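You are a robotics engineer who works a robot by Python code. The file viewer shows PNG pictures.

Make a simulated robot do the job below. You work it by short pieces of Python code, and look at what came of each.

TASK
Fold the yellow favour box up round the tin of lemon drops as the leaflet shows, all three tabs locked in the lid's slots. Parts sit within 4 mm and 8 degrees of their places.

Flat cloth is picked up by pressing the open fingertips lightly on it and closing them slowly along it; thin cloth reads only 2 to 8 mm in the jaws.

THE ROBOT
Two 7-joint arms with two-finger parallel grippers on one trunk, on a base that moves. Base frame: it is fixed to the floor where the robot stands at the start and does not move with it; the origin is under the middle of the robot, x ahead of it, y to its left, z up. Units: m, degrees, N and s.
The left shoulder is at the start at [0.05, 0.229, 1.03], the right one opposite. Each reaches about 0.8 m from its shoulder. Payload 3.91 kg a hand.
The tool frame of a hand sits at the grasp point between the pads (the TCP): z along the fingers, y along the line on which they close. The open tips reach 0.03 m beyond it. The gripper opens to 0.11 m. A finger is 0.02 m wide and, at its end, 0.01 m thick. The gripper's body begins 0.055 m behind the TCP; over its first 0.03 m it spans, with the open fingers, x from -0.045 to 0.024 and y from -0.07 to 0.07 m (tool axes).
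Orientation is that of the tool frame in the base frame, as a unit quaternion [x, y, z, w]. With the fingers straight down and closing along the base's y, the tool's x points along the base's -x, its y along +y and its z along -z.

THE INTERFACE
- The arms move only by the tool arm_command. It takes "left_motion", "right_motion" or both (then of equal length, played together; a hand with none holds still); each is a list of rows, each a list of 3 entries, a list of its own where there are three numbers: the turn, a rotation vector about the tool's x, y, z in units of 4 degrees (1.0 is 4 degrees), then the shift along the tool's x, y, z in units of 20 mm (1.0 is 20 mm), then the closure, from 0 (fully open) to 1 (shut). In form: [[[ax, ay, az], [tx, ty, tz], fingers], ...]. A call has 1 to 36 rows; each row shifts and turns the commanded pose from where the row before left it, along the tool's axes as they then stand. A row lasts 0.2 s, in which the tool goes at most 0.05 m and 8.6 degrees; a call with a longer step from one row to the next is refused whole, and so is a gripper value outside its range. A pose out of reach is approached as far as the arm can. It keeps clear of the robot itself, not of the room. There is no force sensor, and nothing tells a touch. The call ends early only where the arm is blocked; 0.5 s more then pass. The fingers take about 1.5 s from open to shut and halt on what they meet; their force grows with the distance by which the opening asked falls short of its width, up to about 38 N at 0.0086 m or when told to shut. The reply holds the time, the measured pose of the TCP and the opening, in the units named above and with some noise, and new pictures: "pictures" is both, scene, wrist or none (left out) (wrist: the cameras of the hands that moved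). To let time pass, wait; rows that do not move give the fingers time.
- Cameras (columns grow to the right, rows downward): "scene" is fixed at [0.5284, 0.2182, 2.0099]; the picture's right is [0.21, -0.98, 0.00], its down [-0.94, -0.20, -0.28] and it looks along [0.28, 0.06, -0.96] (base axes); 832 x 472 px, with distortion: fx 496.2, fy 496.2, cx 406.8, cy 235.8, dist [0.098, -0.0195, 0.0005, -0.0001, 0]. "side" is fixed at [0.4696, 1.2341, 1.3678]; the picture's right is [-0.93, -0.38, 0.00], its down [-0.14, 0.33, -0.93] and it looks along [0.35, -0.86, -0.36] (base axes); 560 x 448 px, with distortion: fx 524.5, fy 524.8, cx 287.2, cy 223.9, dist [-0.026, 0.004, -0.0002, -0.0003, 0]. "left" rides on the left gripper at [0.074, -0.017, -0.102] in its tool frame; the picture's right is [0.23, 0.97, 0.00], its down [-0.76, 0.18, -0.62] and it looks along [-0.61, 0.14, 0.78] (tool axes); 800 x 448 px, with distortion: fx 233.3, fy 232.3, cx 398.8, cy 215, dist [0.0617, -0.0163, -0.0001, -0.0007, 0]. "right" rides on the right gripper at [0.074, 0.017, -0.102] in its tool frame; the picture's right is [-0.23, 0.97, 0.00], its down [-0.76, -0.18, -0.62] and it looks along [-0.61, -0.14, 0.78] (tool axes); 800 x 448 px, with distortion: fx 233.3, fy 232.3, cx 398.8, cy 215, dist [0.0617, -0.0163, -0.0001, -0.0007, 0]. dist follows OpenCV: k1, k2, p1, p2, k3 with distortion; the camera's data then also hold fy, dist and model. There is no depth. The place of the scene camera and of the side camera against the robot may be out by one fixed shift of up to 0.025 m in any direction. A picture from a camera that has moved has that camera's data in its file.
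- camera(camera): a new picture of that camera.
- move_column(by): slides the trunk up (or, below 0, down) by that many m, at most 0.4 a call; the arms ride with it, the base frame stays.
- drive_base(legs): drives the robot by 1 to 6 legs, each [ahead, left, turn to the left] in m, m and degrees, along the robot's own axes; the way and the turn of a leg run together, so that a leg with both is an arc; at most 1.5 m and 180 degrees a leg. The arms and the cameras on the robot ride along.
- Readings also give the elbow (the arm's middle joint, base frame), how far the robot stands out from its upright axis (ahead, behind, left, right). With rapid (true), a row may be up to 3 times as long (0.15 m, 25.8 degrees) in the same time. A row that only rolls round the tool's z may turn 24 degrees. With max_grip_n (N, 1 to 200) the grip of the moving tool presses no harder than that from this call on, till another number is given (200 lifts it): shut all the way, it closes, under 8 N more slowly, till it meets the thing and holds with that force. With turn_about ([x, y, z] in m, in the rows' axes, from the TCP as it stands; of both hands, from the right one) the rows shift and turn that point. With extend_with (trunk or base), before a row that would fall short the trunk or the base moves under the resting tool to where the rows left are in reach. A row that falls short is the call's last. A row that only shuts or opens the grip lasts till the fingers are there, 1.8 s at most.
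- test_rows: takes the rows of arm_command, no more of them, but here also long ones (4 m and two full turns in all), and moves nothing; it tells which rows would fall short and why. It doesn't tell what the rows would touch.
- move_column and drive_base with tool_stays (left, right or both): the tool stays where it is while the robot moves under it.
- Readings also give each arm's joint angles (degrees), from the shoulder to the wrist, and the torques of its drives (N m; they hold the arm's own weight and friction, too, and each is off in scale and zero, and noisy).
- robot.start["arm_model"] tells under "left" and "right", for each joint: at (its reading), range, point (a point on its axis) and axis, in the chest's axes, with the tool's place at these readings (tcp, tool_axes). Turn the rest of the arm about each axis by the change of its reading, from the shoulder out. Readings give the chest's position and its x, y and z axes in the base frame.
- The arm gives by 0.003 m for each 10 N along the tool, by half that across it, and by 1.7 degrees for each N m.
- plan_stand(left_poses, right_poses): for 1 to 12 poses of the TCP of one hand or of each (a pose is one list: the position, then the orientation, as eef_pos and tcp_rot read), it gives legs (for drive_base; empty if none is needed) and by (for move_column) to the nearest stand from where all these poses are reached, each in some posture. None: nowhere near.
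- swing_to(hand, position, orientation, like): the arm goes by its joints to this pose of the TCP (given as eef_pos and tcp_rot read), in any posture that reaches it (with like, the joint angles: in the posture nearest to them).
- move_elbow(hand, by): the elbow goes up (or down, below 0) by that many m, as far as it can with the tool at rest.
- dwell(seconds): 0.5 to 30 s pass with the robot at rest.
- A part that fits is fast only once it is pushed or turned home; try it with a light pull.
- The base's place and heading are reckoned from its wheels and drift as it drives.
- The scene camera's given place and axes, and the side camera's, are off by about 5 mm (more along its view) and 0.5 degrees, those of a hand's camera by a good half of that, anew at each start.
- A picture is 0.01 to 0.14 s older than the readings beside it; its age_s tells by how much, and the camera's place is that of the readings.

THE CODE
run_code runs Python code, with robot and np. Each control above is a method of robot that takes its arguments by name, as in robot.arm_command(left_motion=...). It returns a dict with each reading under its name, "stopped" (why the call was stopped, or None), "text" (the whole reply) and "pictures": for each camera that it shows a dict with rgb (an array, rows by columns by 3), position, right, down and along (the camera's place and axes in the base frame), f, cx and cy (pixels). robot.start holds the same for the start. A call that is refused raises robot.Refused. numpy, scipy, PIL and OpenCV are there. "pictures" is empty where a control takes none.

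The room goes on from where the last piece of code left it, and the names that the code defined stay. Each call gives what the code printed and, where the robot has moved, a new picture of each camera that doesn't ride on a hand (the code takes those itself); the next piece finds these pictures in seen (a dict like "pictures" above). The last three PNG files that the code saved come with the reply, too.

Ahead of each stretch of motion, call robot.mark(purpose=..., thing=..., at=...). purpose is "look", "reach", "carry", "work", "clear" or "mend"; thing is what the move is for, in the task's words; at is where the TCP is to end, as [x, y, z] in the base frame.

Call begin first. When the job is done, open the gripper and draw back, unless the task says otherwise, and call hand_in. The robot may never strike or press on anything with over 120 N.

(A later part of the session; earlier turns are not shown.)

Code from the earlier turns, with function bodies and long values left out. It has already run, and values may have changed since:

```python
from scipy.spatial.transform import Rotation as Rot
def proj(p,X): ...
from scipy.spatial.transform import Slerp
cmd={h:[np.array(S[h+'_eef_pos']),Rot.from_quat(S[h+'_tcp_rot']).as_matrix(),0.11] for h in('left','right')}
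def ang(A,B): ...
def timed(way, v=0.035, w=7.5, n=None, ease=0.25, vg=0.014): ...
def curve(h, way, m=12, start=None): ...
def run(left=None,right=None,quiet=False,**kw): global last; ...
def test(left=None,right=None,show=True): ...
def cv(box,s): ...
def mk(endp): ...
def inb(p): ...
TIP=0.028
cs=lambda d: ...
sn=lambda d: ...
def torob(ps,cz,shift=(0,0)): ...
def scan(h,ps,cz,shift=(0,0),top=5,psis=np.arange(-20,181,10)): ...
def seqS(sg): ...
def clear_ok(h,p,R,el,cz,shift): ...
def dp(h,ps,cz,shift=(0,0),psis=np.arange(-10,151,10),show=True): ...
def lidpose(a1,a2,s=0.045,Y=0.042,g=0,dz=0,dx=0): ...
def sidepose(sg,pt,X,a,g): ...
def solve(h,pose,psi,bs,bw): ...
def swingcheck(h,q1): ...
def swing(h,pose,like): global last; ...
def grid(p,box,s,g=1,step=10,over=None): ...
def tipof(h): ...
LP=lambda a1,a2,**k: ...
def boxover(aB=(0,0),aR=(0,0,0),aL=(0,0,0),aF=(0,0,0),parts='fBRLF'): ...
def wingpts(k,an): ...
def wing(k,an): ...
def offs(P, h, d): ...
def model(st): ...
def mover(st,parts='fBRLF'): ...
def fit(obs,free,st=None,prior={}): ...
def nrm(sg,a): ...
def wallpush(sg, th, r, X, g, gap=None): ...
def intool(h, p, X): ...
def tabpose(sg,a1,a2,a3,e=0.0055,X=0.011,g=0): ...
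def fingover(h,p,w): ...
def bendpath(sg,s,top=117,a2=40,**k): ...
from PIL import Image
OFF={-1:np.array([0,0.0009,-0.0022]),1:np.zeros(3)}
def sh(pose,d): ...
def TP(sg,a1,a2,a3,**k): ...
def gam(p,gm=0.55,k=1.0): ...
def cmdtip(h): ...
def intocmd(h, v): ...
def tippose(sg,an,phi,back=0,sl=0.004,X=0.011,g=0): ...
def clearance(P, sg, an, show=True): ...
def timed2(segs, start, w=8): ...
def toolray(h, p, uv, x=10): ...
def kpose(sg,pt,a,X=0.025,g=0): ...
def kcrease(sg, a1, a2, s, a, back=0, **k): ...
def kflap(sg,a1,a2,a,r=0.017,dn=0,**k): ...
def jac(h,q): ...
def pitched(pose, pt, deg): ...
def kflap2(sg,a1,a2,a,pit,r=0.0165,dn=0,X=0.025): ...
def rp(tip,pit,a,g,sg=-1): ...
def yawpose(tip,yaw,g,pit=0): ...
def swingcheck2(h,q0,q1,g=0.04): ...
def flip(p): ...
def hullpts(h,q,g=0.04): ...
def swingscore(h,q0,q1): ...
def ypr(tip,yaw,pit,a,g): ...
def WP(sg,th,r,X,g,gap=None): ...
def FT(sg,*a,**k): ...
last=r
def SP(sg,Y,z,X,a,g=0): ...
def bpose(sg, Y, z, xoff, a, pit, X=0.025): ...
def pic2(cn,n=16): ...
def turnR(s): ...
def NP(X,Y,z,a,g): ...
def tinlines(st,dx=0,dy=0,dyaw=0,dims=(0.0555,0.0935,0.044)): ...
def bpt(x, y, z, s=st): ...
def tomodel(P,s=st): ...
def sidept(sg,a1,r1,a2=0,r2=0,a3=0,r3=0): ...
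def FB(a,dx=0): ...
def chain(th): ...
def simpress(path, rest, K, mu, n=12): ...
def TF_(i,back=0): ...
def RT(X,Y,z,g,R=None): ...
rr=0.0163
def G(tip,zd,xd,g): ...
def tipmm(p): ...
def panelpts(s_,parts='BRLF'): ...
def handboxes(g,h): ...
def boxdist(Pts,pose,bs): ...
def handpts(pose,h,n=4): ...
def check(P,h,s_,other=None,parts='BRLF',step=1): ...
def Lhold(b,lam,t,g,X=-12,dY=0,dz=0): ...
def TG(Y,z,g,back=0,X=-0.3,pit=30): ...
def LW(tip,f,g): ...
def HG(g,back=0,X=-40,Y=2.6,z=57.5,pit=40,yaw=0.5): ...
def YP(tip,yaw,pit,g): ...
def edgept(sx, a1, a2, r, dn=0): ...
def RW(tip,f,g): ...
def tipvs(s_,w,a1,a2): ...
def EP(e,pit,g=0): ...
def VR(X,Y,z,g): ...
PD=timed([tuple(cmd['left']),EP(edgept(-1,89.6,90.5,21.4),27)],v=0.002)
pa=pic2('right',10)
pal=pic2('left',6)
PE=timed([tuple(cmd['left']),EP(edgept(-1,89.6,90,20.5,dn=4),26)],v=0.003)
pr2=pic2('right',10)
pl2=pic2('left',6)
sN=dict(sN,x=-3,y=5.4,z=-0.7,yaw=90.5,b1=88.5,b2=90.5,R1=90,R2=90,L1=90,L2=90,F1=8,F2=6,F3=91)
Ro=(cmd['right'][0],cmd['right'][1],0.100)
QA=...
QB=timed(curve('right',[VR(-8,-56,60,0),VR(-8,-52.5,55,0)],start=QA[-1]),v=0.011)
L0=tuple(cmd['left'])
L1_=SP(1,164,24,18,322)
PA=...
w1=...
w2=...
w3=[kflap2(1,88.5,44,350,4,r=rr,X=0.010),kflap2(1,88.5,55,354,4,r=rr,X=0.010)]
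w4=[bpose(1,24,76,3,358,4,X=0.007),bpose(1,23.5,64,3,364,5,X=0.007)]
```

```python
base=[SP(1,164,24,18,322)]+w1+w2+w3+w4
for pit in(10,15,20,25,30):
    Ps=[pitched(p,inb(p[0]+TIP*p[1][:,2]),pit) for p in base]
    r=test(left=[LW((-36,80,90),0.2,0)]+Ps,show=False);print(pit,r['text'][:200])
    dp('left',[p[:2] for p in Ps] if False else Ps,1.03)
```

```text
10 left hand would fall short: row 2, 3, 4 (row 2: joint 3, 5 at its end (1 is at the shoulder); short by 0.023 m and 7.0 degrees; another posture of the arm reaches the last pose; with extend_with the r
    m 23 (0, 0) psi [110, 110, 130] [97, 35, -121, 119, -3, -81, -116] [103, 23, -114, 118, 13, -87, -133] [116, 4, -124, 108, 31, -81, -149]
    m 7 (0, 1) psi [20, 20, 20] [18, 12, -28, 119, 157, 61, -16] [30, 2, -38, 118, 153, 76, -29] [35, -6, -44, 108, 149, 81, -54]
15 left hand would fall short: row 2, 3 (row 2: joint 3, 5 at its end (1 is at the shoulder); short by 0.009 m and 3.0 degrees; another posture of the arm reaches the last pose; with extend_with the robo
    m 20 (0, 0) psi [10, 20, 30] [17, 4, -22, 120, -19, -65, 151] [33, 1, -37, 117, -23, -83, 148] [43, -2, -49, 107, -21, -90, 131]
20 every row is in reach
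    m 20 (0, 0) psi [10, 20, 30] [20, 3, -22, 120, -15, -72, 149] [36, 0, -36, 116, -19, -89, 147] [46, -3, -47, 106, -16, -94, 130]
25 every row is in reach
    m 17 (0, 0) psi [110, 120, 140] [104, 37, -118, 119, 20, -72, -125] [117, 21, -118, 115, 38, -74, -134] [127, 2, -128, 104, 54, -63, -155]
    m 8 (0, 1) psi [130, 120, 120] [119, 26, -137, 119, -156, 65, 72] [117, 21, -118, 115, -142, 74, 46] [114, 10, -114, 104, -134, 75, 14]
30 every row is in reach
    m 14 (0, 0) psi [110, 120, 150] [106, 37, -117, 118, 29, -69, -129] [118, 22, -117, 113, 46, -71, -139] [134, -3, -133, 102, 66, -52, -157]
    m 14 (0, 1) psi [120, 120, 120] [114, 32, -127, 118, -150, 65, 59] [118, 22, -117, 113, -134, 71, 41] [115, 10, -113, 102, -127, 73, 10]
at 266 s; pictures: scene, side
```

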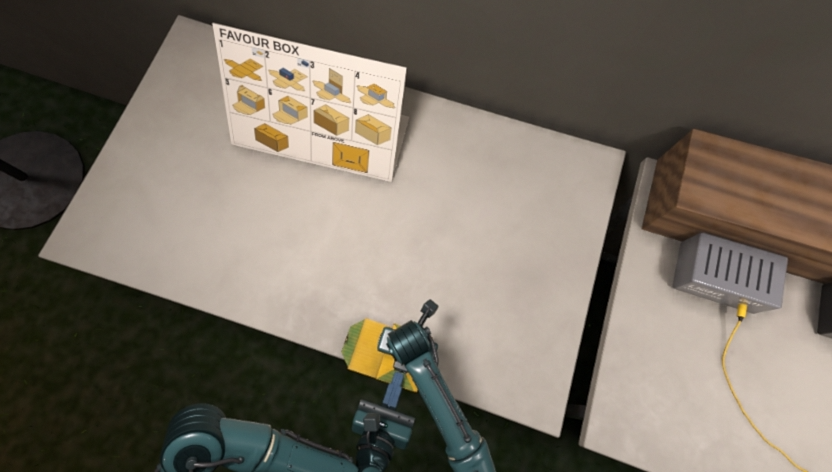

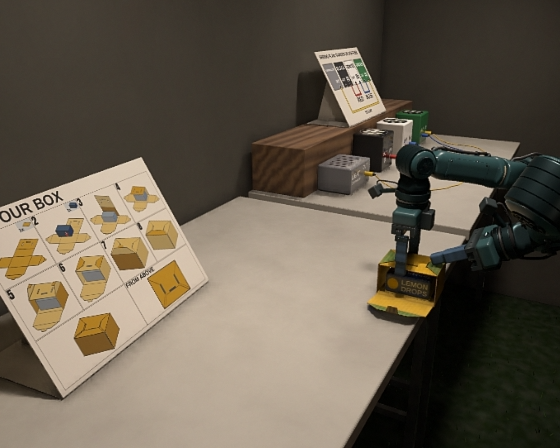

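```python
CF=np.array([-3.3,5.4,-0.6]);XS=-7
def d2(a): return np.array([0,cs(a),sn(a)])
def fpt(a1,a2,r): return CF+[0,45.4,0]+66.6*d2(a1)+r*d2(a1+a2)
def KS(S,a,p):
    # shut fingers; S is the centre of the rounded corner of the tip (radius 4 mm)
    x=-d2(a);z0=np.array([1.,0,0]);y0=np.cross(z0,x);z=z0*cs(p)+y0*sn(p);y=np.cross(z,x)
    S=np.array([XS,S[1],S[2]]) if S[0]==CF[0] else np.array(S)
    return G(S-6*x-6*y+2*z,z,x,0)
def KC(a1,a2,s,a,p,back=0): return KS(fpt(a1,a2,27.5)+0.6*d2(a1+a2-90)+(4+back)*d2(a)-s*d2(a+90),a,p)
def KF(a1,a2,r,a,p,dn=0): return KS(fpt(a1,a2,r)+(4.6+dn)*d2(a1+a2-90),a,p)
v1=[KC(7.8,6,2,335,25,back=4),KC(8.8,8,3,334,25),KC(20,13,6.5,328,25),KF(35,17,19,325,24)]
v2=[KF(50,18,18.5,328,23),KF(66,20,18.2,333,22),KF(80,22,18,338,21),KF(88,31,18,342,20)]
v3=[KF(90,44,18,345,19),KF(90.5,56,18,347,18)]
v4=[KF(90.5,70,18,349,18),KF(90.5,90,20,350,18)]
L1_=KC(7.8,6,-6,333,25,back=13);sl=Slerp([0,1],Rot.from_matrix([L0[1],L1_[1]]));print(ang(L0[1],L1_[1]),tipmm(L1_))
PA=timed(curve('left',[LW((-44,16,92),0.05,0),LW((-38,80,88),0.35,0),LW((-22,148,62),0.75,0),LW((-8,167,36),0.97,0),L1_]),v=0.024,w=7)
QA=timed(curve('right',[VR(12,3.1,72,0.100),VR(11.5,-2,84,0.099),VR(10,-28,88,0.05),VR(8,-52,86,0.0),VR(8,-57,80,0)],start=Ro),v=0.013,vg=0.0135)
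QB=timed(curve('right',[VR(8,-56,60,0),VR(8,-52.4,55,0)],start=QA[-1]),v=0.011)
print([tipmm(p).round().astype(int).tolist() for p in PA+v1+v2+v3+v4])
check(PA,'left',sN,other=QA);check(v1+v2+v3+v4,'left',sN,other=[QB[-1]],parts='BRL')
r=test(left=PA+v1+v2+v3+v4,right=QA+QB);dp('left',[L1_]+v1+v2+v3+v4,1.03)
```

```text
66.66405481155076 [ -2.6517 168.9352  13.4119]
[[-42, 8, 85], [-44, 19, 92], [-44, 41, 92], [-41, 63, 90], [-37, 84, 87], [-34, 104, 83], [-30, 123, 76], [-25, 139, 68], [-20, 152, 59], [-13, 162, 48], [-7, 168, 32], [-4, 169, 18], [-3, 169, 13], [-3, 157, 11], [-3, 153, 14], [-3, 144, 30], [-3, 128, 50], [-3, 112, 67], [-3, 91, 80], [-3, 71, 86], [-3, 56, 87], [-3, 49, 85], [-3, 45, 83], [-3, 42, 80], [-3, 37, 74]]
left 10/72/t78/o45 17/76/t85/o46 15/75/t83/o41 16/72/t81/o39 33/69/t78/o49 48/66/t73/o74 47/64/t66/o84 34/67/t57/o91 27/68/t48/o100 22/61/t38/o110 15/51/t22/o117 13/47/t8/o122 14/46/t4/o124
left 104/66/t1/o103 99/66/t4/o100 92/74/t19/o100 70/61/t40/o92 52/50/t56/o79 33/39/t67/o67 19/36/t70/o57 14/33/t71/o43 11/32/t69/o37 8/30/t68/o35 4/29/t67/o30 0/27/t64/o26
left hand would fall short: row 11, 12 (row 11: joint 5 at its end (1 is at the shoulder); short by 0.02 m and 6.0 degrees; another posture of the arm reaches the last pose; with extend_with the robot looks for a place from which the rows are in reach)
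    m 20 (0, 0) psi [110, 120, 120] [103, 45, -122, 124, 7, -60, -135] [116, 27, -123, 122, 22, -68, -127] [111, 12, -118, 113, 27, -81, -142]
at 266 s; pictures: scene, side
```

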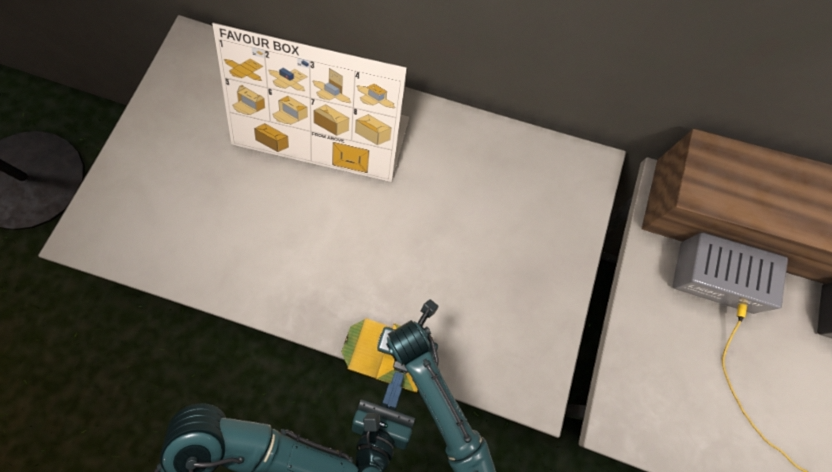

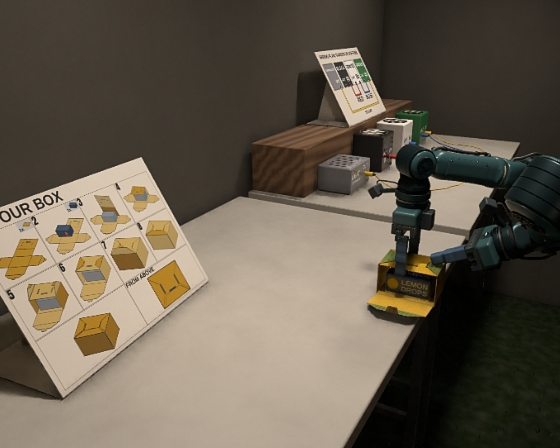

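```python
for p0 in(30,35,40,45):
    f=lambda u:p0+(22-p0)*u
    v1=[KC(7.8,6,2,335,p0,back=4),KC(8.8,8,3,334,p0),KC(20,13,6.5,328,p0),KF(35,17,19,325,f(.15))]
    v2=[KF(50,18,18.5,328,f(.35)),KF(66,20,18.2,333,f(.6)),KF(80,22,18,338,f(.8)),KF(88,31,18,342,f(.95))]
    v3=[KF(90,44,18,345,22),KF(90.5,56,18,347,22)];v4=[KF(90.5,70,18,349,22),KF(90.5,90,20,350,22)]
    L1_=KC(7.8,6,-8,333,p0,back=12)
    print(p0);dp('left',[L1_]+v1+v2+v3+v4,1.03)
    print(test(left=[LW((-38,80,88),0.2,0),L1_]+v1+v2+v3+v4,show=False)['text'][:120])
    check([L1_]+v1+v2+v3+v4,'left',sN,other=[QB[-1]],parts='BRL')
```

```text
30
    m 21 (0, 0) psi [110, 120, 120] [106, 46, -122, 123, 15, -54, -139] [117, 28, -122, 121, 25, -64, -130] [113, 13, -117, 113, 32, -78, -145]
every row is in reach
left 117/82/t6/o113 105/69/t1/o101 101/69/t4/o98 92/79/t19/o99 70/65/t40/o91 52/53/t56/o78 33/42/t70/o64 19/37/t74/o54 14/35/t74/o43 10/33/t74/o36 8/32/t73/o31 4/31/t72/o26 0/29/t66/o21
35
    m 22 (0, 0) psi [110, 120, 120] [108, 47, -122, 122, 24, -48, -145] [118, 28, -122, 121, 28, -61, -131] [113, 13, -117, 113, 32, -78, -145]
    m 9 (0, 1) psi [90, 110, 130] [83, 52, -92, 122, -153, 56, 14] [109, 32, -113, 121, -153, 65, 40] [120, 9, -124, 113, -144, 73, 43]
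every row is in reach
left 118/86/t6/o112 107/72/t1/o99 102/73/t4/o96 92/84/t19/o99 70/69/t40/o91 52/56/t56/o77 33/43/t70/o63 19/38/t75/o52 14/35/t74/o43 10/33/t74/o36 8/32/t73/o31 4/31/t72/o26 0/29/t66/o21
40
    m 23 (0, 0) psi [20, 20, 30] [28, 14, -16, 120, 21, -86, 132] [36, 4, -29, 120, 2, -88, 142] [42, 1, -47, 113, -15, -90, 142]
    m 14 (0, 1) psi [90, 120, 130] [84, 52, -91, 120, -143, 54, 8] [119, 29, -122, 120, -150, 59, 47] [120, 9, -124, 113, -144, 73, 43]
every row is in reach
left 119/91/t6/o111 108/76/t1/o98 104/77/t4/o95 92/88/t19/o98 70/73/t40/o90 52/58/t56/o76 33/45/t70/o61 19/39/t76/o51 14/35/t75/o43 10/33/t74/o36 8/32/t73/o31 4/31/t72/o26 0/29/t66/o21
45
    m 24 (0, 0) psi [30, 20, 30] [34, 22, -22, 117, 31, -86, 139] [37, 4, -29, 120, 4, -89, 141] [42, 1, -47, 113, -15, -90, 142]
    m 17 (0, 1) psi [100, 120, 130] [100, 51, -107, 117, -134, 46, 9] [120, 30, -122, 120, -147, 56, 45] [120, 9, -124, 113, -144, 73, 43]
every row is in reach
left 121/95/t6/o111 109/80/t1/o96 105/81/t4/o94 92/92/t20/o98 70/76/t40/o90 52/61/t56/o75 33/47/t70/o60 19/40/t76/o50 14/35/t75/o43 10/33/t74/o36 8/32/t73/o31 4/31/t72/o26 0/29/t66/o21
at 266 s; pictures: scene, side
```

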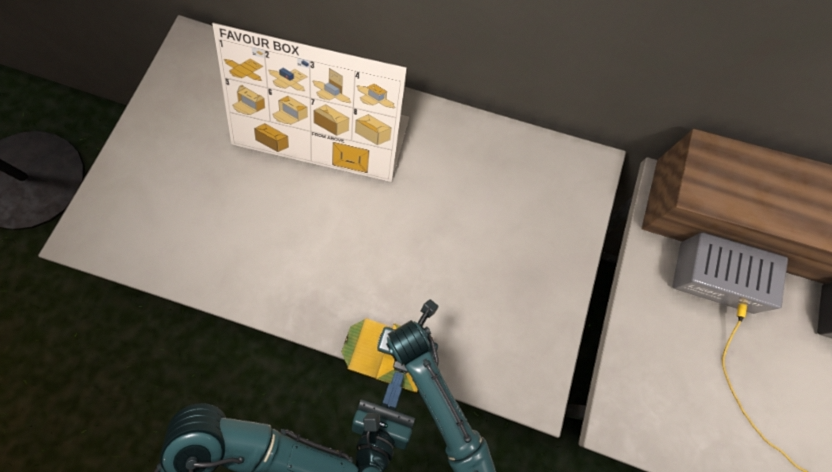

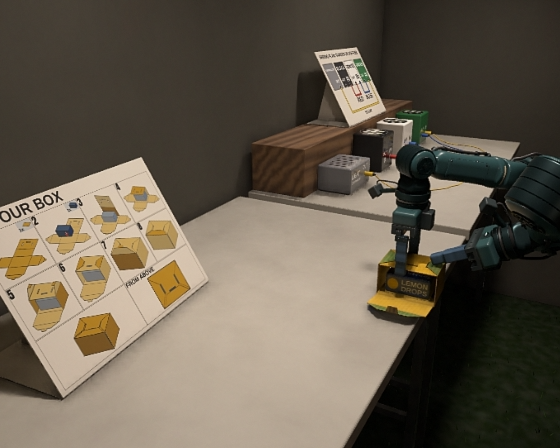

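```python
p0=40
L1_=KC(7.8,6,-9,333,p0,back=11);sl=Slerp([0,1],Rot.from_matrix([L0[1],L1_[1]]))
PA=timed(curve('left',[LW((-44,16,92),0.05,0),LW((-38,80,88),0.35,0),LW((-22,148,62),0.75,0),LW((-8,167,36),0.97,0),L1_]),v=0.024,w=7)
check(PA,'left',sN,other=QA);r=test(left=PA,right=QA)
if 'every row is in reach' in r['text']:
    robot.mark(purpose='clear',thing='lid of the favour box',at=QA[-1][0].tolist())
    ok=run(right=[Ro])
    if ok and last['right_grip_width']>0.097:
        robot.mark(purpose='reach',thing='front flap of the favour box',at=PA[-1][0].tolist())
        run(left=PA,right=QA,max_grip_n=200)
    pl2=pic2('left',8);pr2=pic2('right',8)
    grid(gam(pl2,1.0),(370,60,670,290),4.5,step=20).save('a.png')
    grid(gam(pr2,1.1),(130,60,470,290),4,step=20).save('b.png')
```

```text
left 10/72/t78/o45 17/76/t85/o46 15/76/t83/o40 17/74/t81/o39 34/74/t78/o49 48/74/t74/o72 49/74/t67/o78 36/78/t59/o87 29/84/t51/o97 25/80/t41/o107 16/71/t27/o113 13/61/t12/o117 12/59/t7/o118
every row is in reach
t 266.5 rows 1 chest [0.0533, 0.3316, 1.0307]
right p [0.6151 0.2383 0.937 ] dev mm [0.3 0.7 1. ] deg [-0.1  0.1  0.2] grip 0.0993 
   q [96.5, 5.7, -81.2, 53.4, 89.6, -101.6, -132.4] tq [16.21, 0.9, 4.63, 1.83, 0.1, 0.0, 0.03] elb [0.3853, 0.0564, 1.0698]
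t 269.6 rows 13 chest [0.0533, 0.3316, 1.0304]
left p [0.5965 0.4152 0.8827] dev mm [-1.2  1.9 -1.2] deg [-0.2 -0.1  0.1] grip 0.0001 
   q [116.2, 44.5, -129.2, 119.9, -149.2, 40.7, 34.7] tq [11.07, -0.61, 6.28, -1.08, -0.55, 0.03, 0.1] elb [0.3623, 0.7381, 1.123]
right p [0.6046 0.18   0.9621] dev mm [-0.1  1.7  2.1] deg [ 0.1 -0.2  0.2] grip 0.0 
   q [97.8, 15.3, -79.3, 61.2, 90.5, -104.6, -134.0] tq [15.84, -0.09, 4.89, 1.32, 0.06, -0.02, 0.03] elb [0.3709, 0.0059, 1.0731]
at 270 s; pictures: scene, side, a.png, b.png
```

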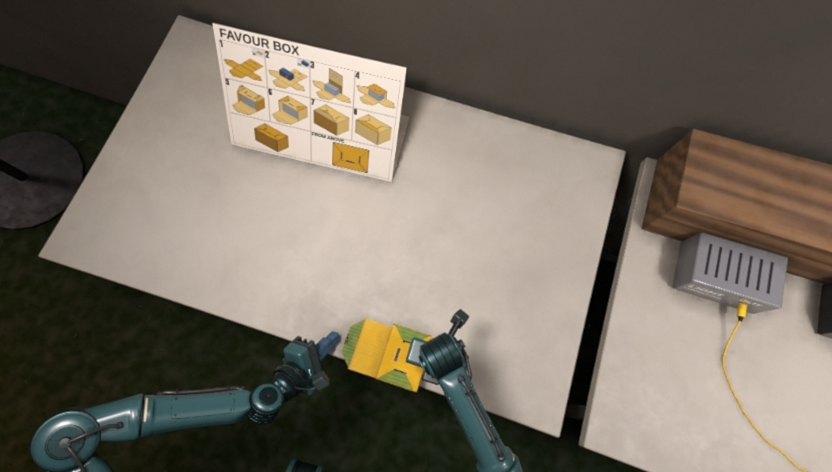

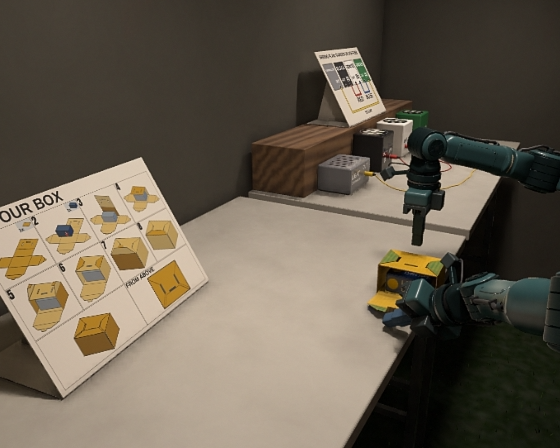

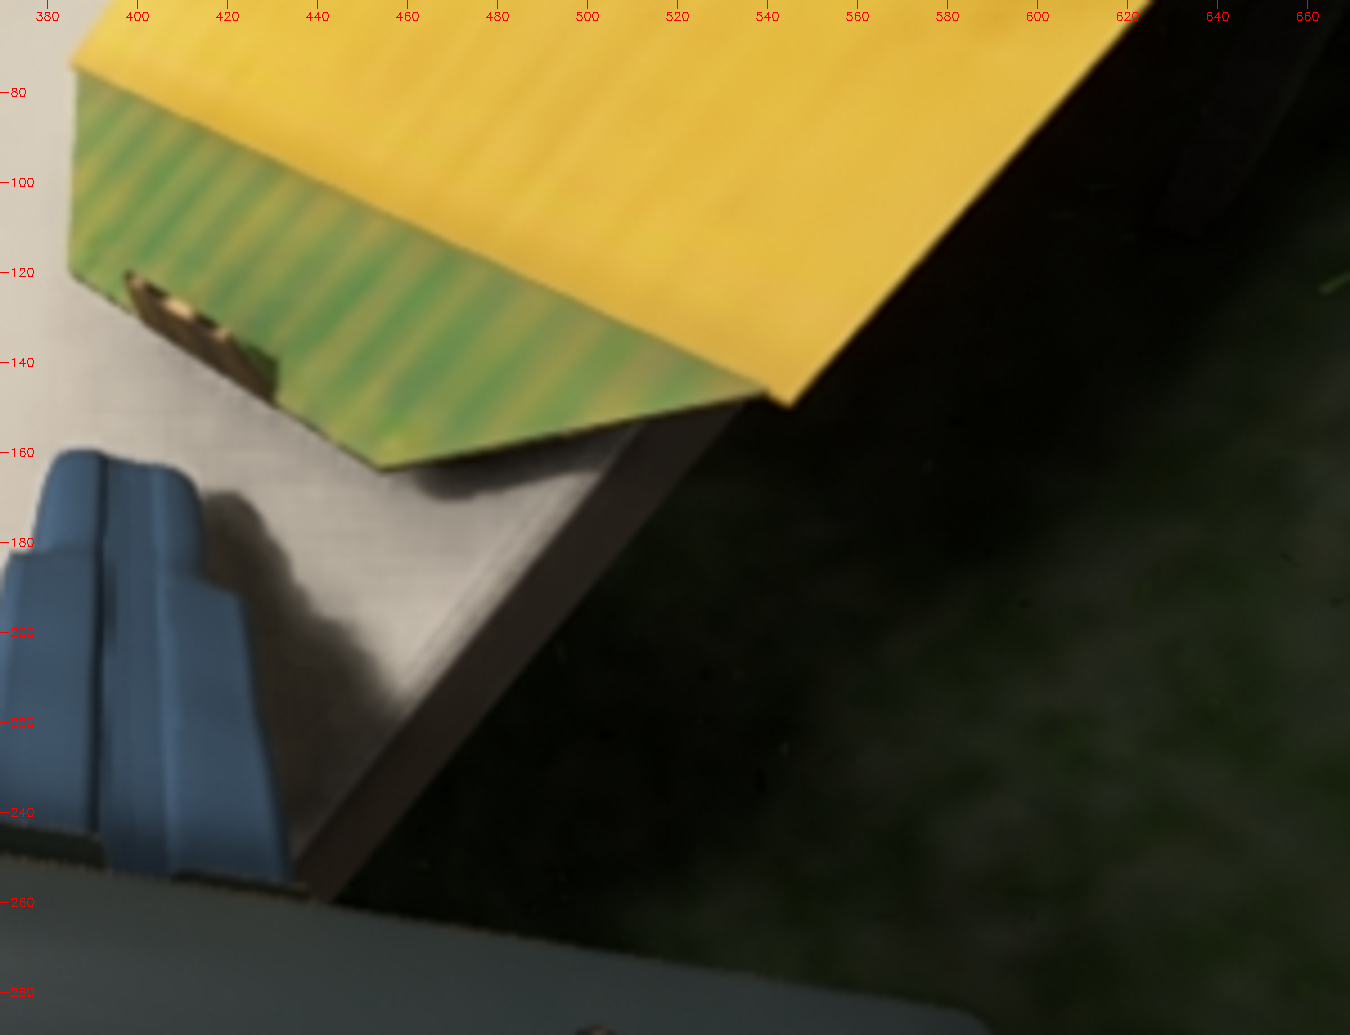

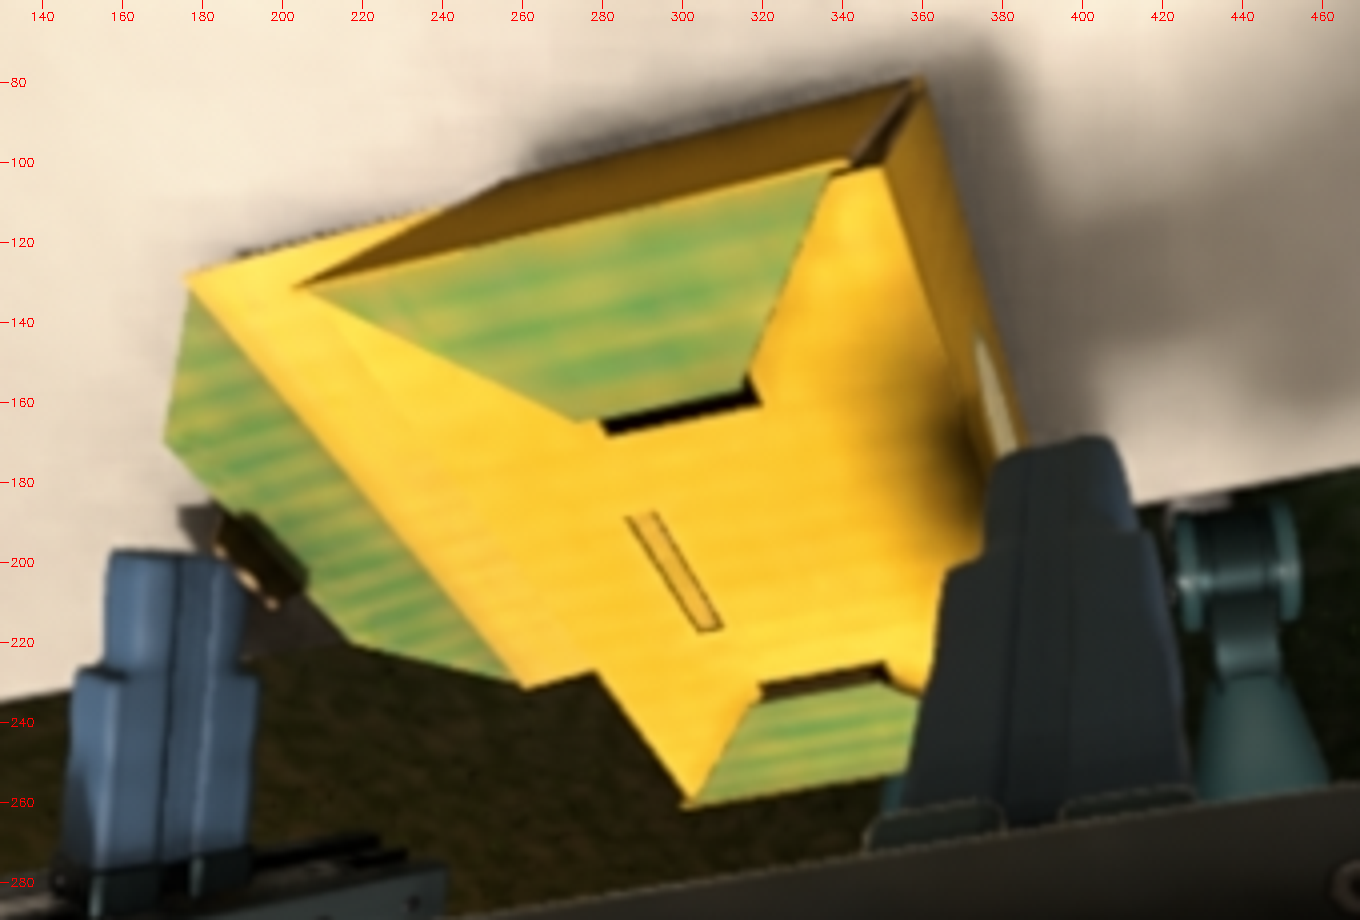

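```python
c=cv((370,60,670,290),4.5);c2=cv((130,60,470,290),4)
oL={'Fw-':c(69,66),'Fw+':c(791,408),'Fr+':c(771,391),'Ff+':c(380,469),'Ff-':c(69,272),'Ft-':c(127,273),'Ft+':c(231,333),'Fb+':c(276,404)}
sLd=fit([(pl2,oL)],['x','y','z','yaw','F1','F2','F3'],sN,prior={'x':(-3,3),'y':(5,3),'z':(-0.7,2),'F1':(7.8,1),'F2':(6,1.5),'F3':(91,3)})
D=model(sLd)
for kk in ['Fw-','Fw+','Ff-','Ff+','Fh+']: print(kk,intocmd('left',intool('left',pl2,D[kk])).round(1))
print('planned',fpt(7.8,6,27.5).round(1),fpt(7.8,6,0).round(1))
oR={'Rw+':c2(295,288),'Rw-':c2(850,160),'Rh-':c2(910,78),'Rh+':c2(503,180),'Btr':c2(884,165),'Bhr':c2(925,76),'Si0r':c2(762,404),'Si1r':c2(609,437),'Sf1r':c2(626,517),'Sf0r':c2(655,510),'Sf1l':c2(701,633),'Sf0l':c2(724,628),'Si1l':c2(757,685),'Si0l':c2(885,661),'Lw+':c2(680,808),'Fw-':c2(182,275),'Fw+':c2(526,690),'Ff-':c2(163,441),'Ff+':c2(350,644),'Rf+':c2(573,423)}
sRd=fit([(pr2,oR)],['x','y','z','yaw','R1','L1','b1','b2','F1','F2'],dict(sN),prior={'z':(-1,3)})
D=model(sRd)
for kk in['cfl','cfr','cbl','cbr','Btl','Btr','Bel','Ber','Ff-','Ff+']: print(kk,intocmd('right',intool('right',pr2,D[kk])).round(1))
```

```text
rms 0.51 x=-2.4±0.5 y=6.3±0.2 z=0.1±1.0 yaw=90.4±0.2 F1=8.8±0.8 F2=7.7±1.0 F3=91.0±1.6
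Fw- [ 55.8 118.2  10. ]
Fw+ [-61.6 117.8  10.3]
Ff- [ 26.8 144.4  18. ]
Ff+ [-32.6 144.2  18.2]
Fh+ [-61.4  52.   -0. ]
planned [ -3.3 143.5  15. ] [ -3.3 116.8   8.4]
rms 0.64 x=-1.3±0.2 y=6.3±0.4 z=0.1±0.6 yaw=90.6±0.1 R1=90.3±0.2 L1=91.4±0.8 b1=88.4±0.3 b2=91.1±0.5 F1=9.0±0.7 F2=4.8±2.6
cfl [-63.9  50.7  -0.1]
cfr [57.5 51.5 -0.6]
cbl [-63.3 -40.1  -0.1]
cbr [ 58.1 -39.3  -0.5]
Btl [-61.  -41.9  64.8]
Btr [ 56.4 -41.1  64.3]
Bel [-61.6  47.2  65.5]
Ber [55.8 48.  65.1]
Ff- [ 25.9 143.8  16.5]
Ff+ [-33.5 143.4  16.7]
at 270 s; pictures: none, as the robot has not moved
```

```python
CF=np.array([-3.0,6.1,-0.3]);f=lambda u:p0+(22-p0)*u
QB=timed(curve('right',[VR(8,-56,61,0),VR(8,-52.8,55,0)]),v=0.011)
v1=[KC(8.4,6.5,2.8,335,p0,back=4),KC(9.4,8.5,3.6,334,p0),KC(20,13,6.5,328,p0),KF(35,17,19,325,f(.15))]
P=timed2([(v1,0.007)],tuple(cmd['left']))
P=[tuple(cmd['left'])]*(len(QB)-3)+P
check(P[:9],'left',sN,other=QB);r=test(left=P,right=QB)
if 'every row is in reach' in r['text']:
    robot.mark(purpose='work',thing='front wall of the favour box',at=P[-1][0].tolist())
    run(left=P,right=QB)
    pl2=pic2('left',8);pr2=pic2('right',8)
    sX=dict(sRd,F1=35,F2=17)
    grid(gam(pl2,1.0),(340,0,700,290),3.8,step=20,over=mover(dict(sLd,F1=35,F2=17),'F')).save('a.png')
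    grid(gam(pr2,1.1),(130,60,470,290),4,step=20,over=mover(sX,'FB')).save('b.png')
```

```text
left 12/59/t7/o118 12/59/t7/o117 11/57/t6/o113 8/53/t2/o104 2/49/t3/o97 0/51/t9/o96 0/55/t15/o98 0/57/t22/o99 1/58/t28/o97
every row is in reach
t 272.3 rows 12 chest [0.0545, 0.332, 1.032]
left p [0.592  0.3763 0.9136] dev mm [-0.9  0.7 -1.8] deg [-0.1  0.2 -0. ] grip 0.0001 
   q [107.9, 44.4, -115.3, 120.4, -149.8, 46.1, 36.9] tq [10.56, -0.91, 6.83, -1.14, -0.67, -0.09, 0.09] elb [0.3701, 0.734, 1.0953]
right p [0.6052 0.1851 0.9368] dev mm [0.1 2.7 1.8] deg [ 0.1 -0.2  0.2] grip 0.0 
   q [95.1, 15.7, -79.9, 63.2, 89.2, -102.3, -132.9] tq [16.4, 0.12, 4.89, 1.42, 0.03, -0.02, 0.04] elb [0.3724, 0.0002, 1.0642]
at 272 s; pictures: scene, side, a.png, b.png
```

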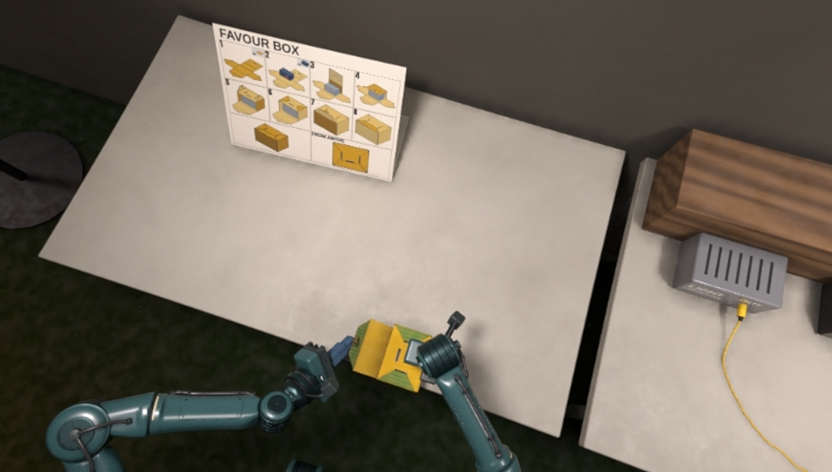

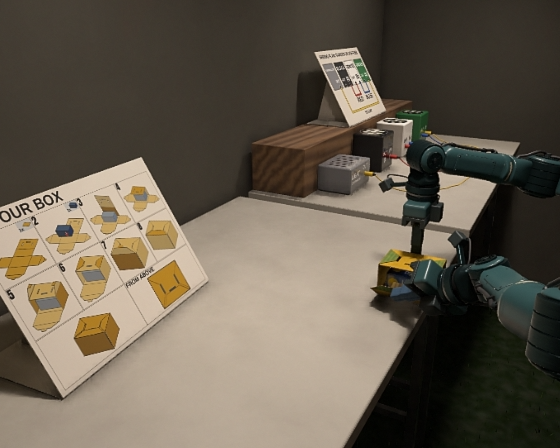

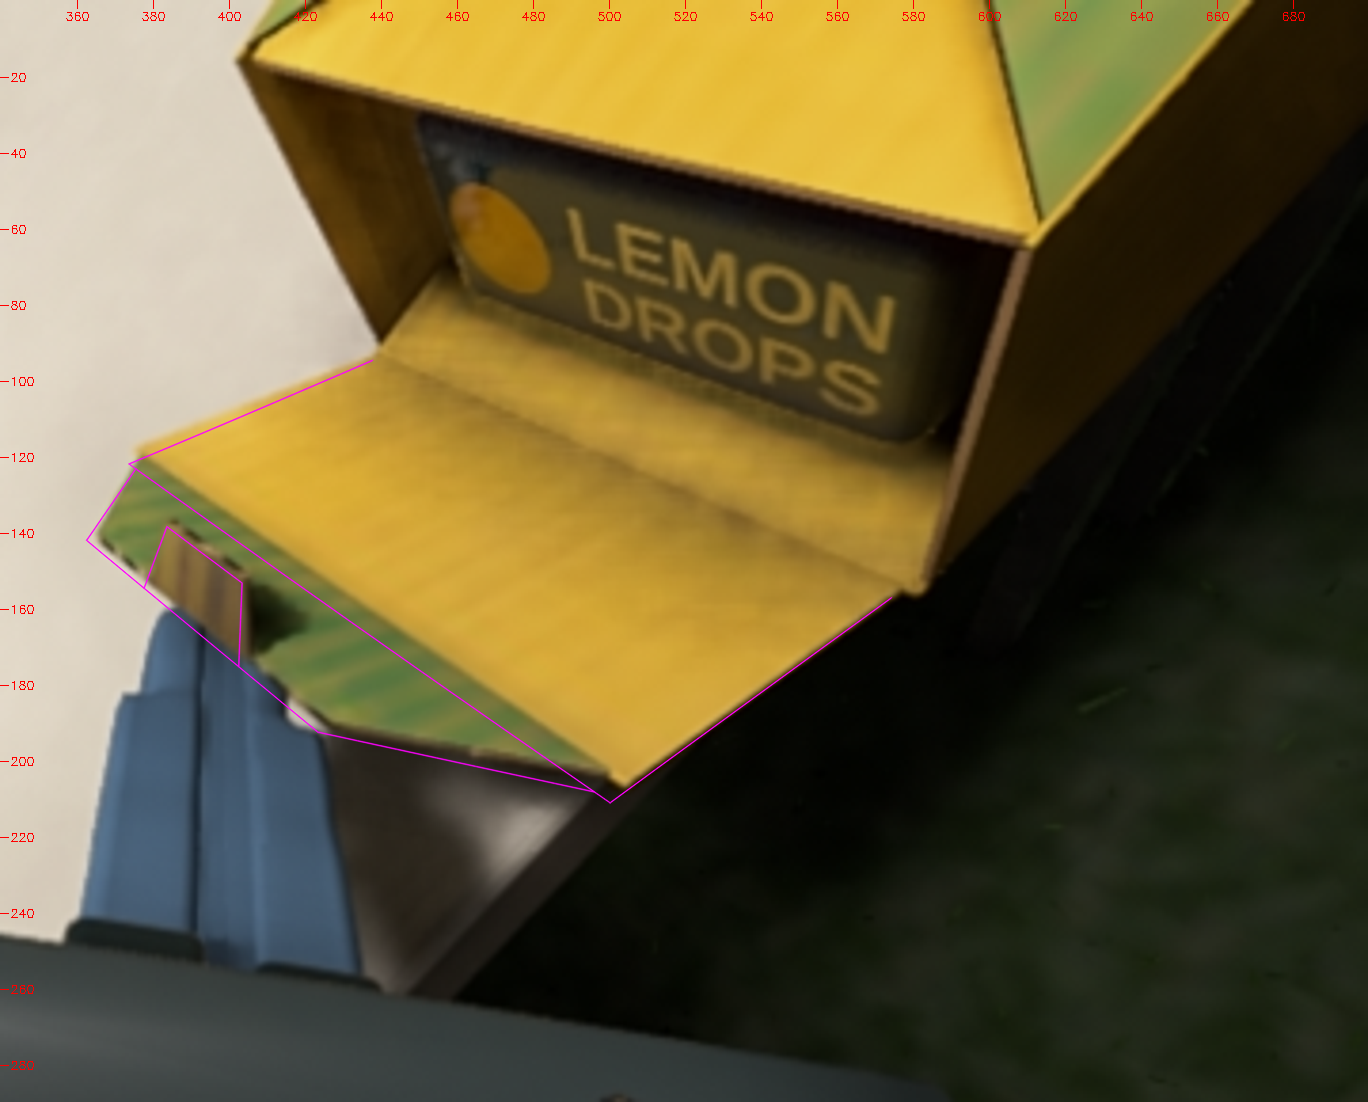

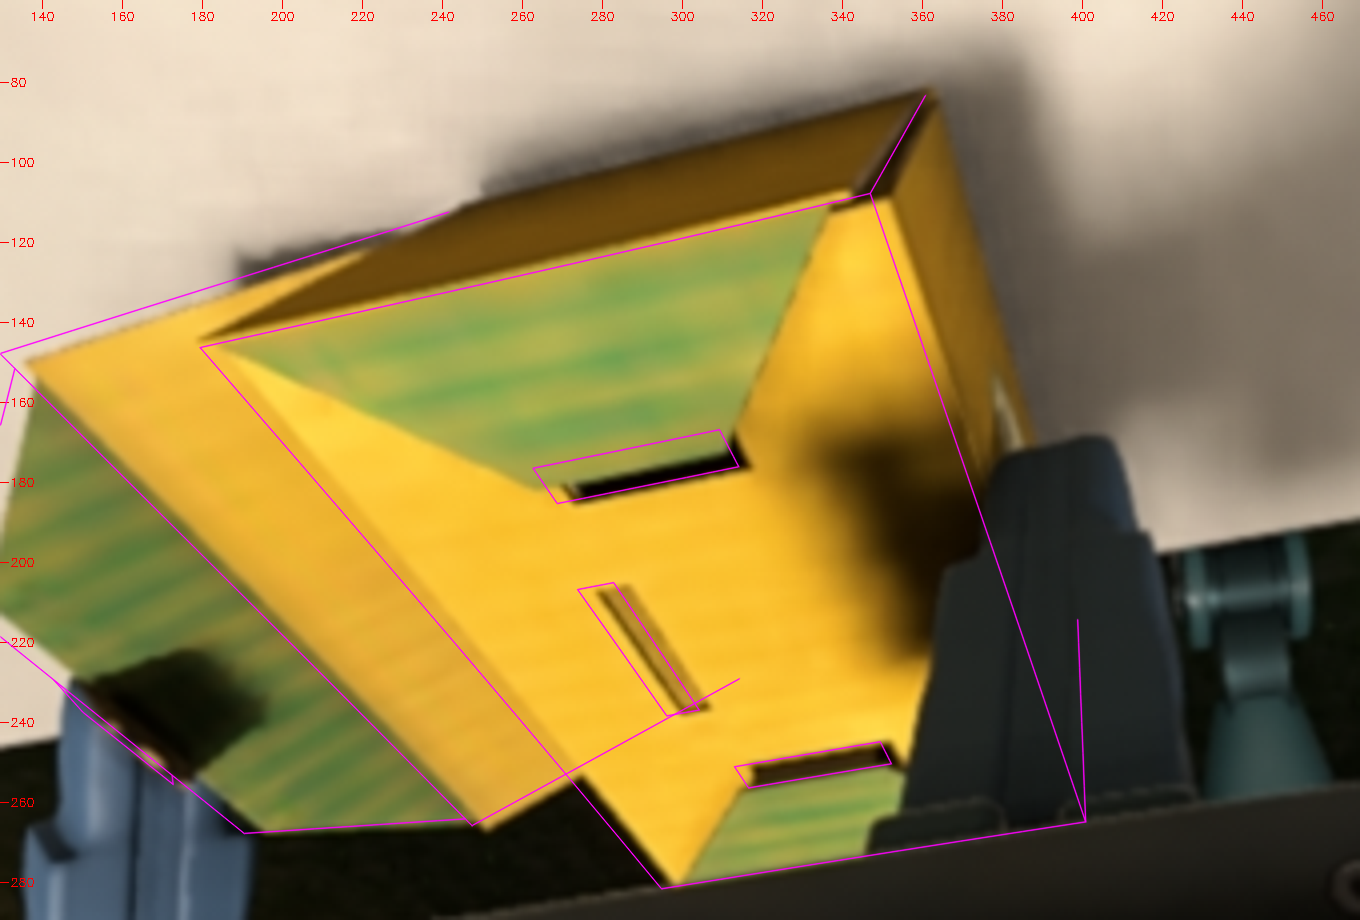

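```python
c=cv((340,0,700,290),3.8)
oL={'Fw-':c(137,448),'Fw+':c(625,787),'Fr+':c(608,772),'Ff+':c(333,724),'Ff-':c(97,538),'Ft-':c(173,522),'Ft+':c(248,573),'Fh+':c(900,590),'Lh+':c(922,590),'Rh+':c(381,347),'Rw+':c(238,58),'Lw+':c(1030,243),'Ber':c(255,58)}
sLe=fit([(pl2,oL)],['x','y','z','yaw','F1','F2','F3','b1','b2'],dict(sLd,F1=36,F2=14),prior={'z':(-0.3,2),'F3':(91,3),'b1':(88.4,.5),'b2':(91,1)})
D=model(sLe);print({kk:(proj(pl2,[D[kk]])[0]-oL[kk]).round(1).tolist() for kk in oL})
for kk in ['cfl','cfr','Fw-','Fw+','Ff-','Ff+']: print(kk,intocmd('left',intool('left',pl2,D[kk])).round(1))
def kgap(p_,s_):
    D=model(s_);T={kk:intool('left',p_,(D[kk+'+']+D[kk+'-'])/2) for kk in('Fw','Ff','Fh')};w=intool('left',p_,D['Fw+'])-intool('left',p_,D['Fw-']);w/=np.linalg.norm(w)
    d=(T['Ff']-T['Fw'])/27.5;n=np.cross(d,w);e=np.array([6,6,26])-T['Fw'];n*=np.sign(e@n);print('r',round(e@d,1),'gap of the ball',round(e@n-4.6,1),'n',n.round(2))
kgap(pl2,sLe)
grid(gam(pl2,0.8,1.1),(400,5,630,165),6,step=20,over=tinlines(sLe,dims=(0.0555,0.095,0.044))[:1]+mover(sLe,'f')).save('a.png')
```

```text
rms 0.84 x=-2.0±0.2 y=3.9±0.2 z=-0.9±0.3 yaw=90.5±0.1 F1=35.8±0.3 F2=12.8±0.9 F3=90.9±1.9 b1=88.3±0.3 b2=91.2±0.5
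{'Fw-': [-0.1, 0.9], 'Fw+': [-0.2, -0.9], 'Fr+': [0.1, 0.3], 'Ff+': [-1.2, -0.2], 'Ff-': [-0.3, -0.8], 'Ft-': [0.0, -0.3], 'Ft+': [0.1, 0.9], 'Fh+': [0.1, -1.2], 'Lh+': [0.3, -2.3], 'Rh+': [-0.7, -1.1], 'Rw+': [-0.1, 0.5], 'Lw+': [1.2, 2.4], 'Ber': [-0.1, 0.0]}
cfl [-62.5  51.   -0.8]
cfr [58.9 52.2 -0.6]
Fw- [ 56.3 106.1  38.5]
Fw+ [-61.1 105.   38.3]
Ff- [ 27.1 124.   59.1]
Ff+ [-32.3 123.4  59. ]
r 19.2 gap of the ball -0.3 n [-0.99  0.09  0.06]
at 272 s; pictures: a.png
```

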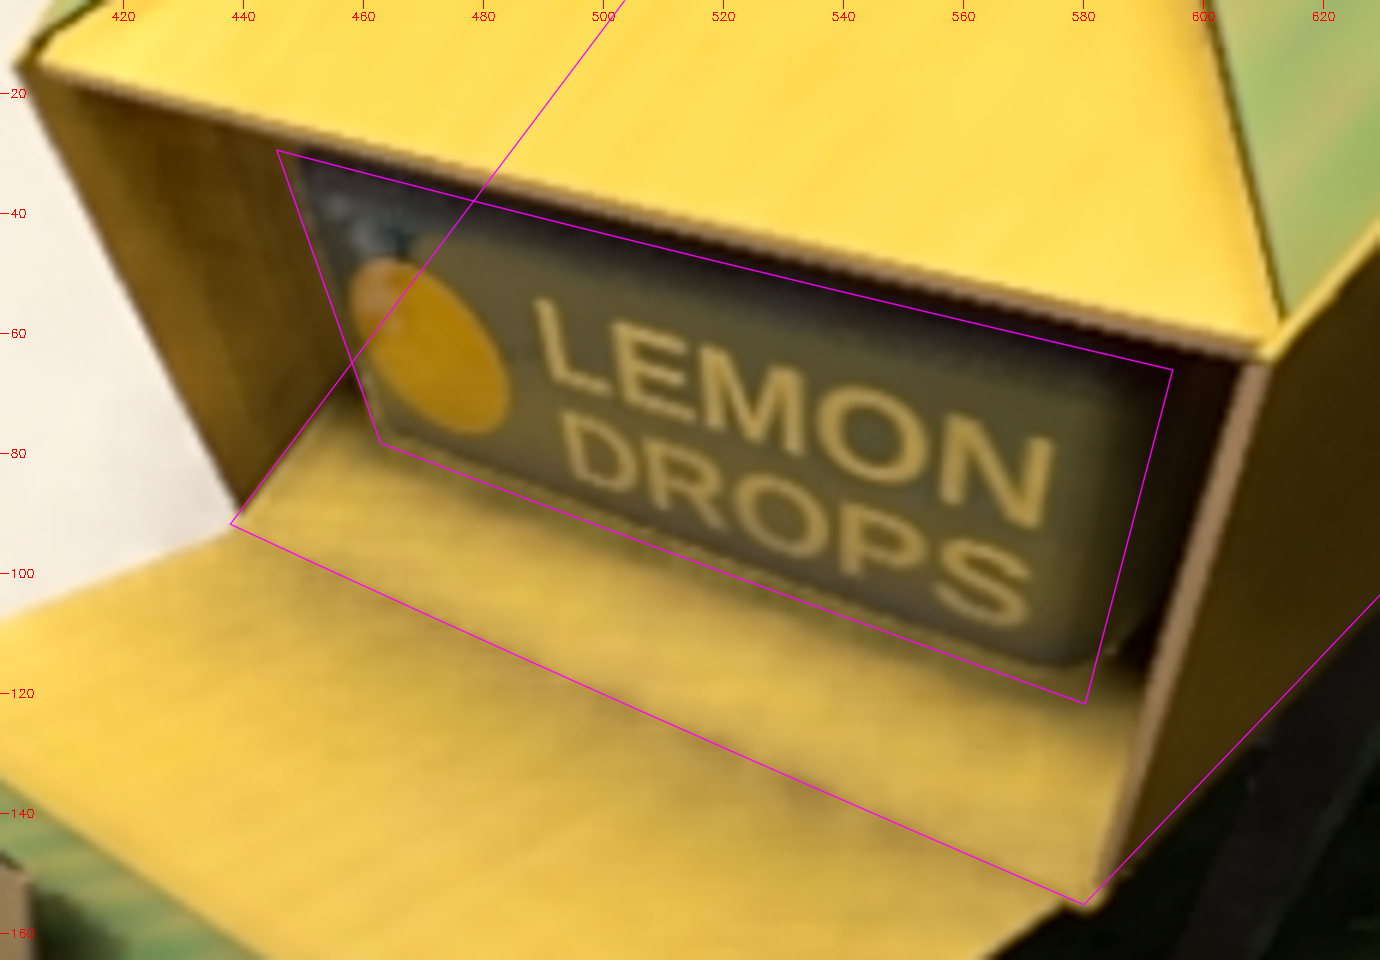

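```python
CF=np.array([-3.0,6.0,-0.6])
v2=[KF(51,14.5,18.8,328,f(.35)),KF(68,16,18.8,333,f(.6)),KF(82,18,19,338,f(.8)),KF(90.5,25,19.3,342,f(.95))]
v3=[KF(92,41,19.5,345,22),KF(91.8,56,19.5,347,22)]
P=timed2([(v2,0.012),(v3,0.004)],tuple(cmd['left']))
print([tipmm(p).round().astype(int).tolist() for p in P])
check(P,'left',sN,other=[tuple(cmd['right'])],parts='BRL');r=test(left=P)
if 'every row is in reach' in r['text']:
    robot.mark(purpose='work',thing='front wall and flap of the favour box',at=P[-1][0].tolist())
    run(left=P)
    pl2=pic2('left',12);pr2=pic2('right',12)
    grid(gam(pl2,0.9),(350,80,520,240),7,step=10).save('a.png')
    grid(gam(pr2,1.0),(220,165,350,275),10,step=10).save('b.png')
    grid(gam(pl2,1.0),(280,0,640,290),3,step=20).save('c.png')
```

```text
[[-2, 126, 52], [-2, 121, 59], [-2, 112, 67], [-2, 103, 74], [-2, 93, 79], [-2, 82, 83], [-3, 72, 87], [-3, 60, 88], [-3, 52, 88], [-3, 49, 87], [-3, 45, 86], [-3, 43, 84], [-3, 42, 84]]
left 68/72/t42/o89 61/66/t49/o83 52/58/t57/o76 43/52/t64/o69 35/46/t70/o64 27/43/t74/o55 20/40/t77/o51 16/37/t76/o48 14/35/t75/o39 12/34/t75/o36 10/33/t74/o33 8/33/t74/o31 8/32/t73/o30
every row is in reach
t 275.1 rows 13 chest [0.0529, 0.3312, 1.0283]
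left p [0.5785 0.2852 0.9459] dev mm [0.1 2.1 0.1] deg [ 0.2 -0.4  0.6] grip 0.0001 
   q [112.0, 15.9, -114.8, 114.0, -148.8, 78.0, 35.7] tq [10.59, -0.64, 6.22, -0.64, -0.86, -0.21, 0.14] elb [0.4157, 0.5923, 1.1332]
at 275 s; pictures: scene, side, a.png, b.png, c.png
```

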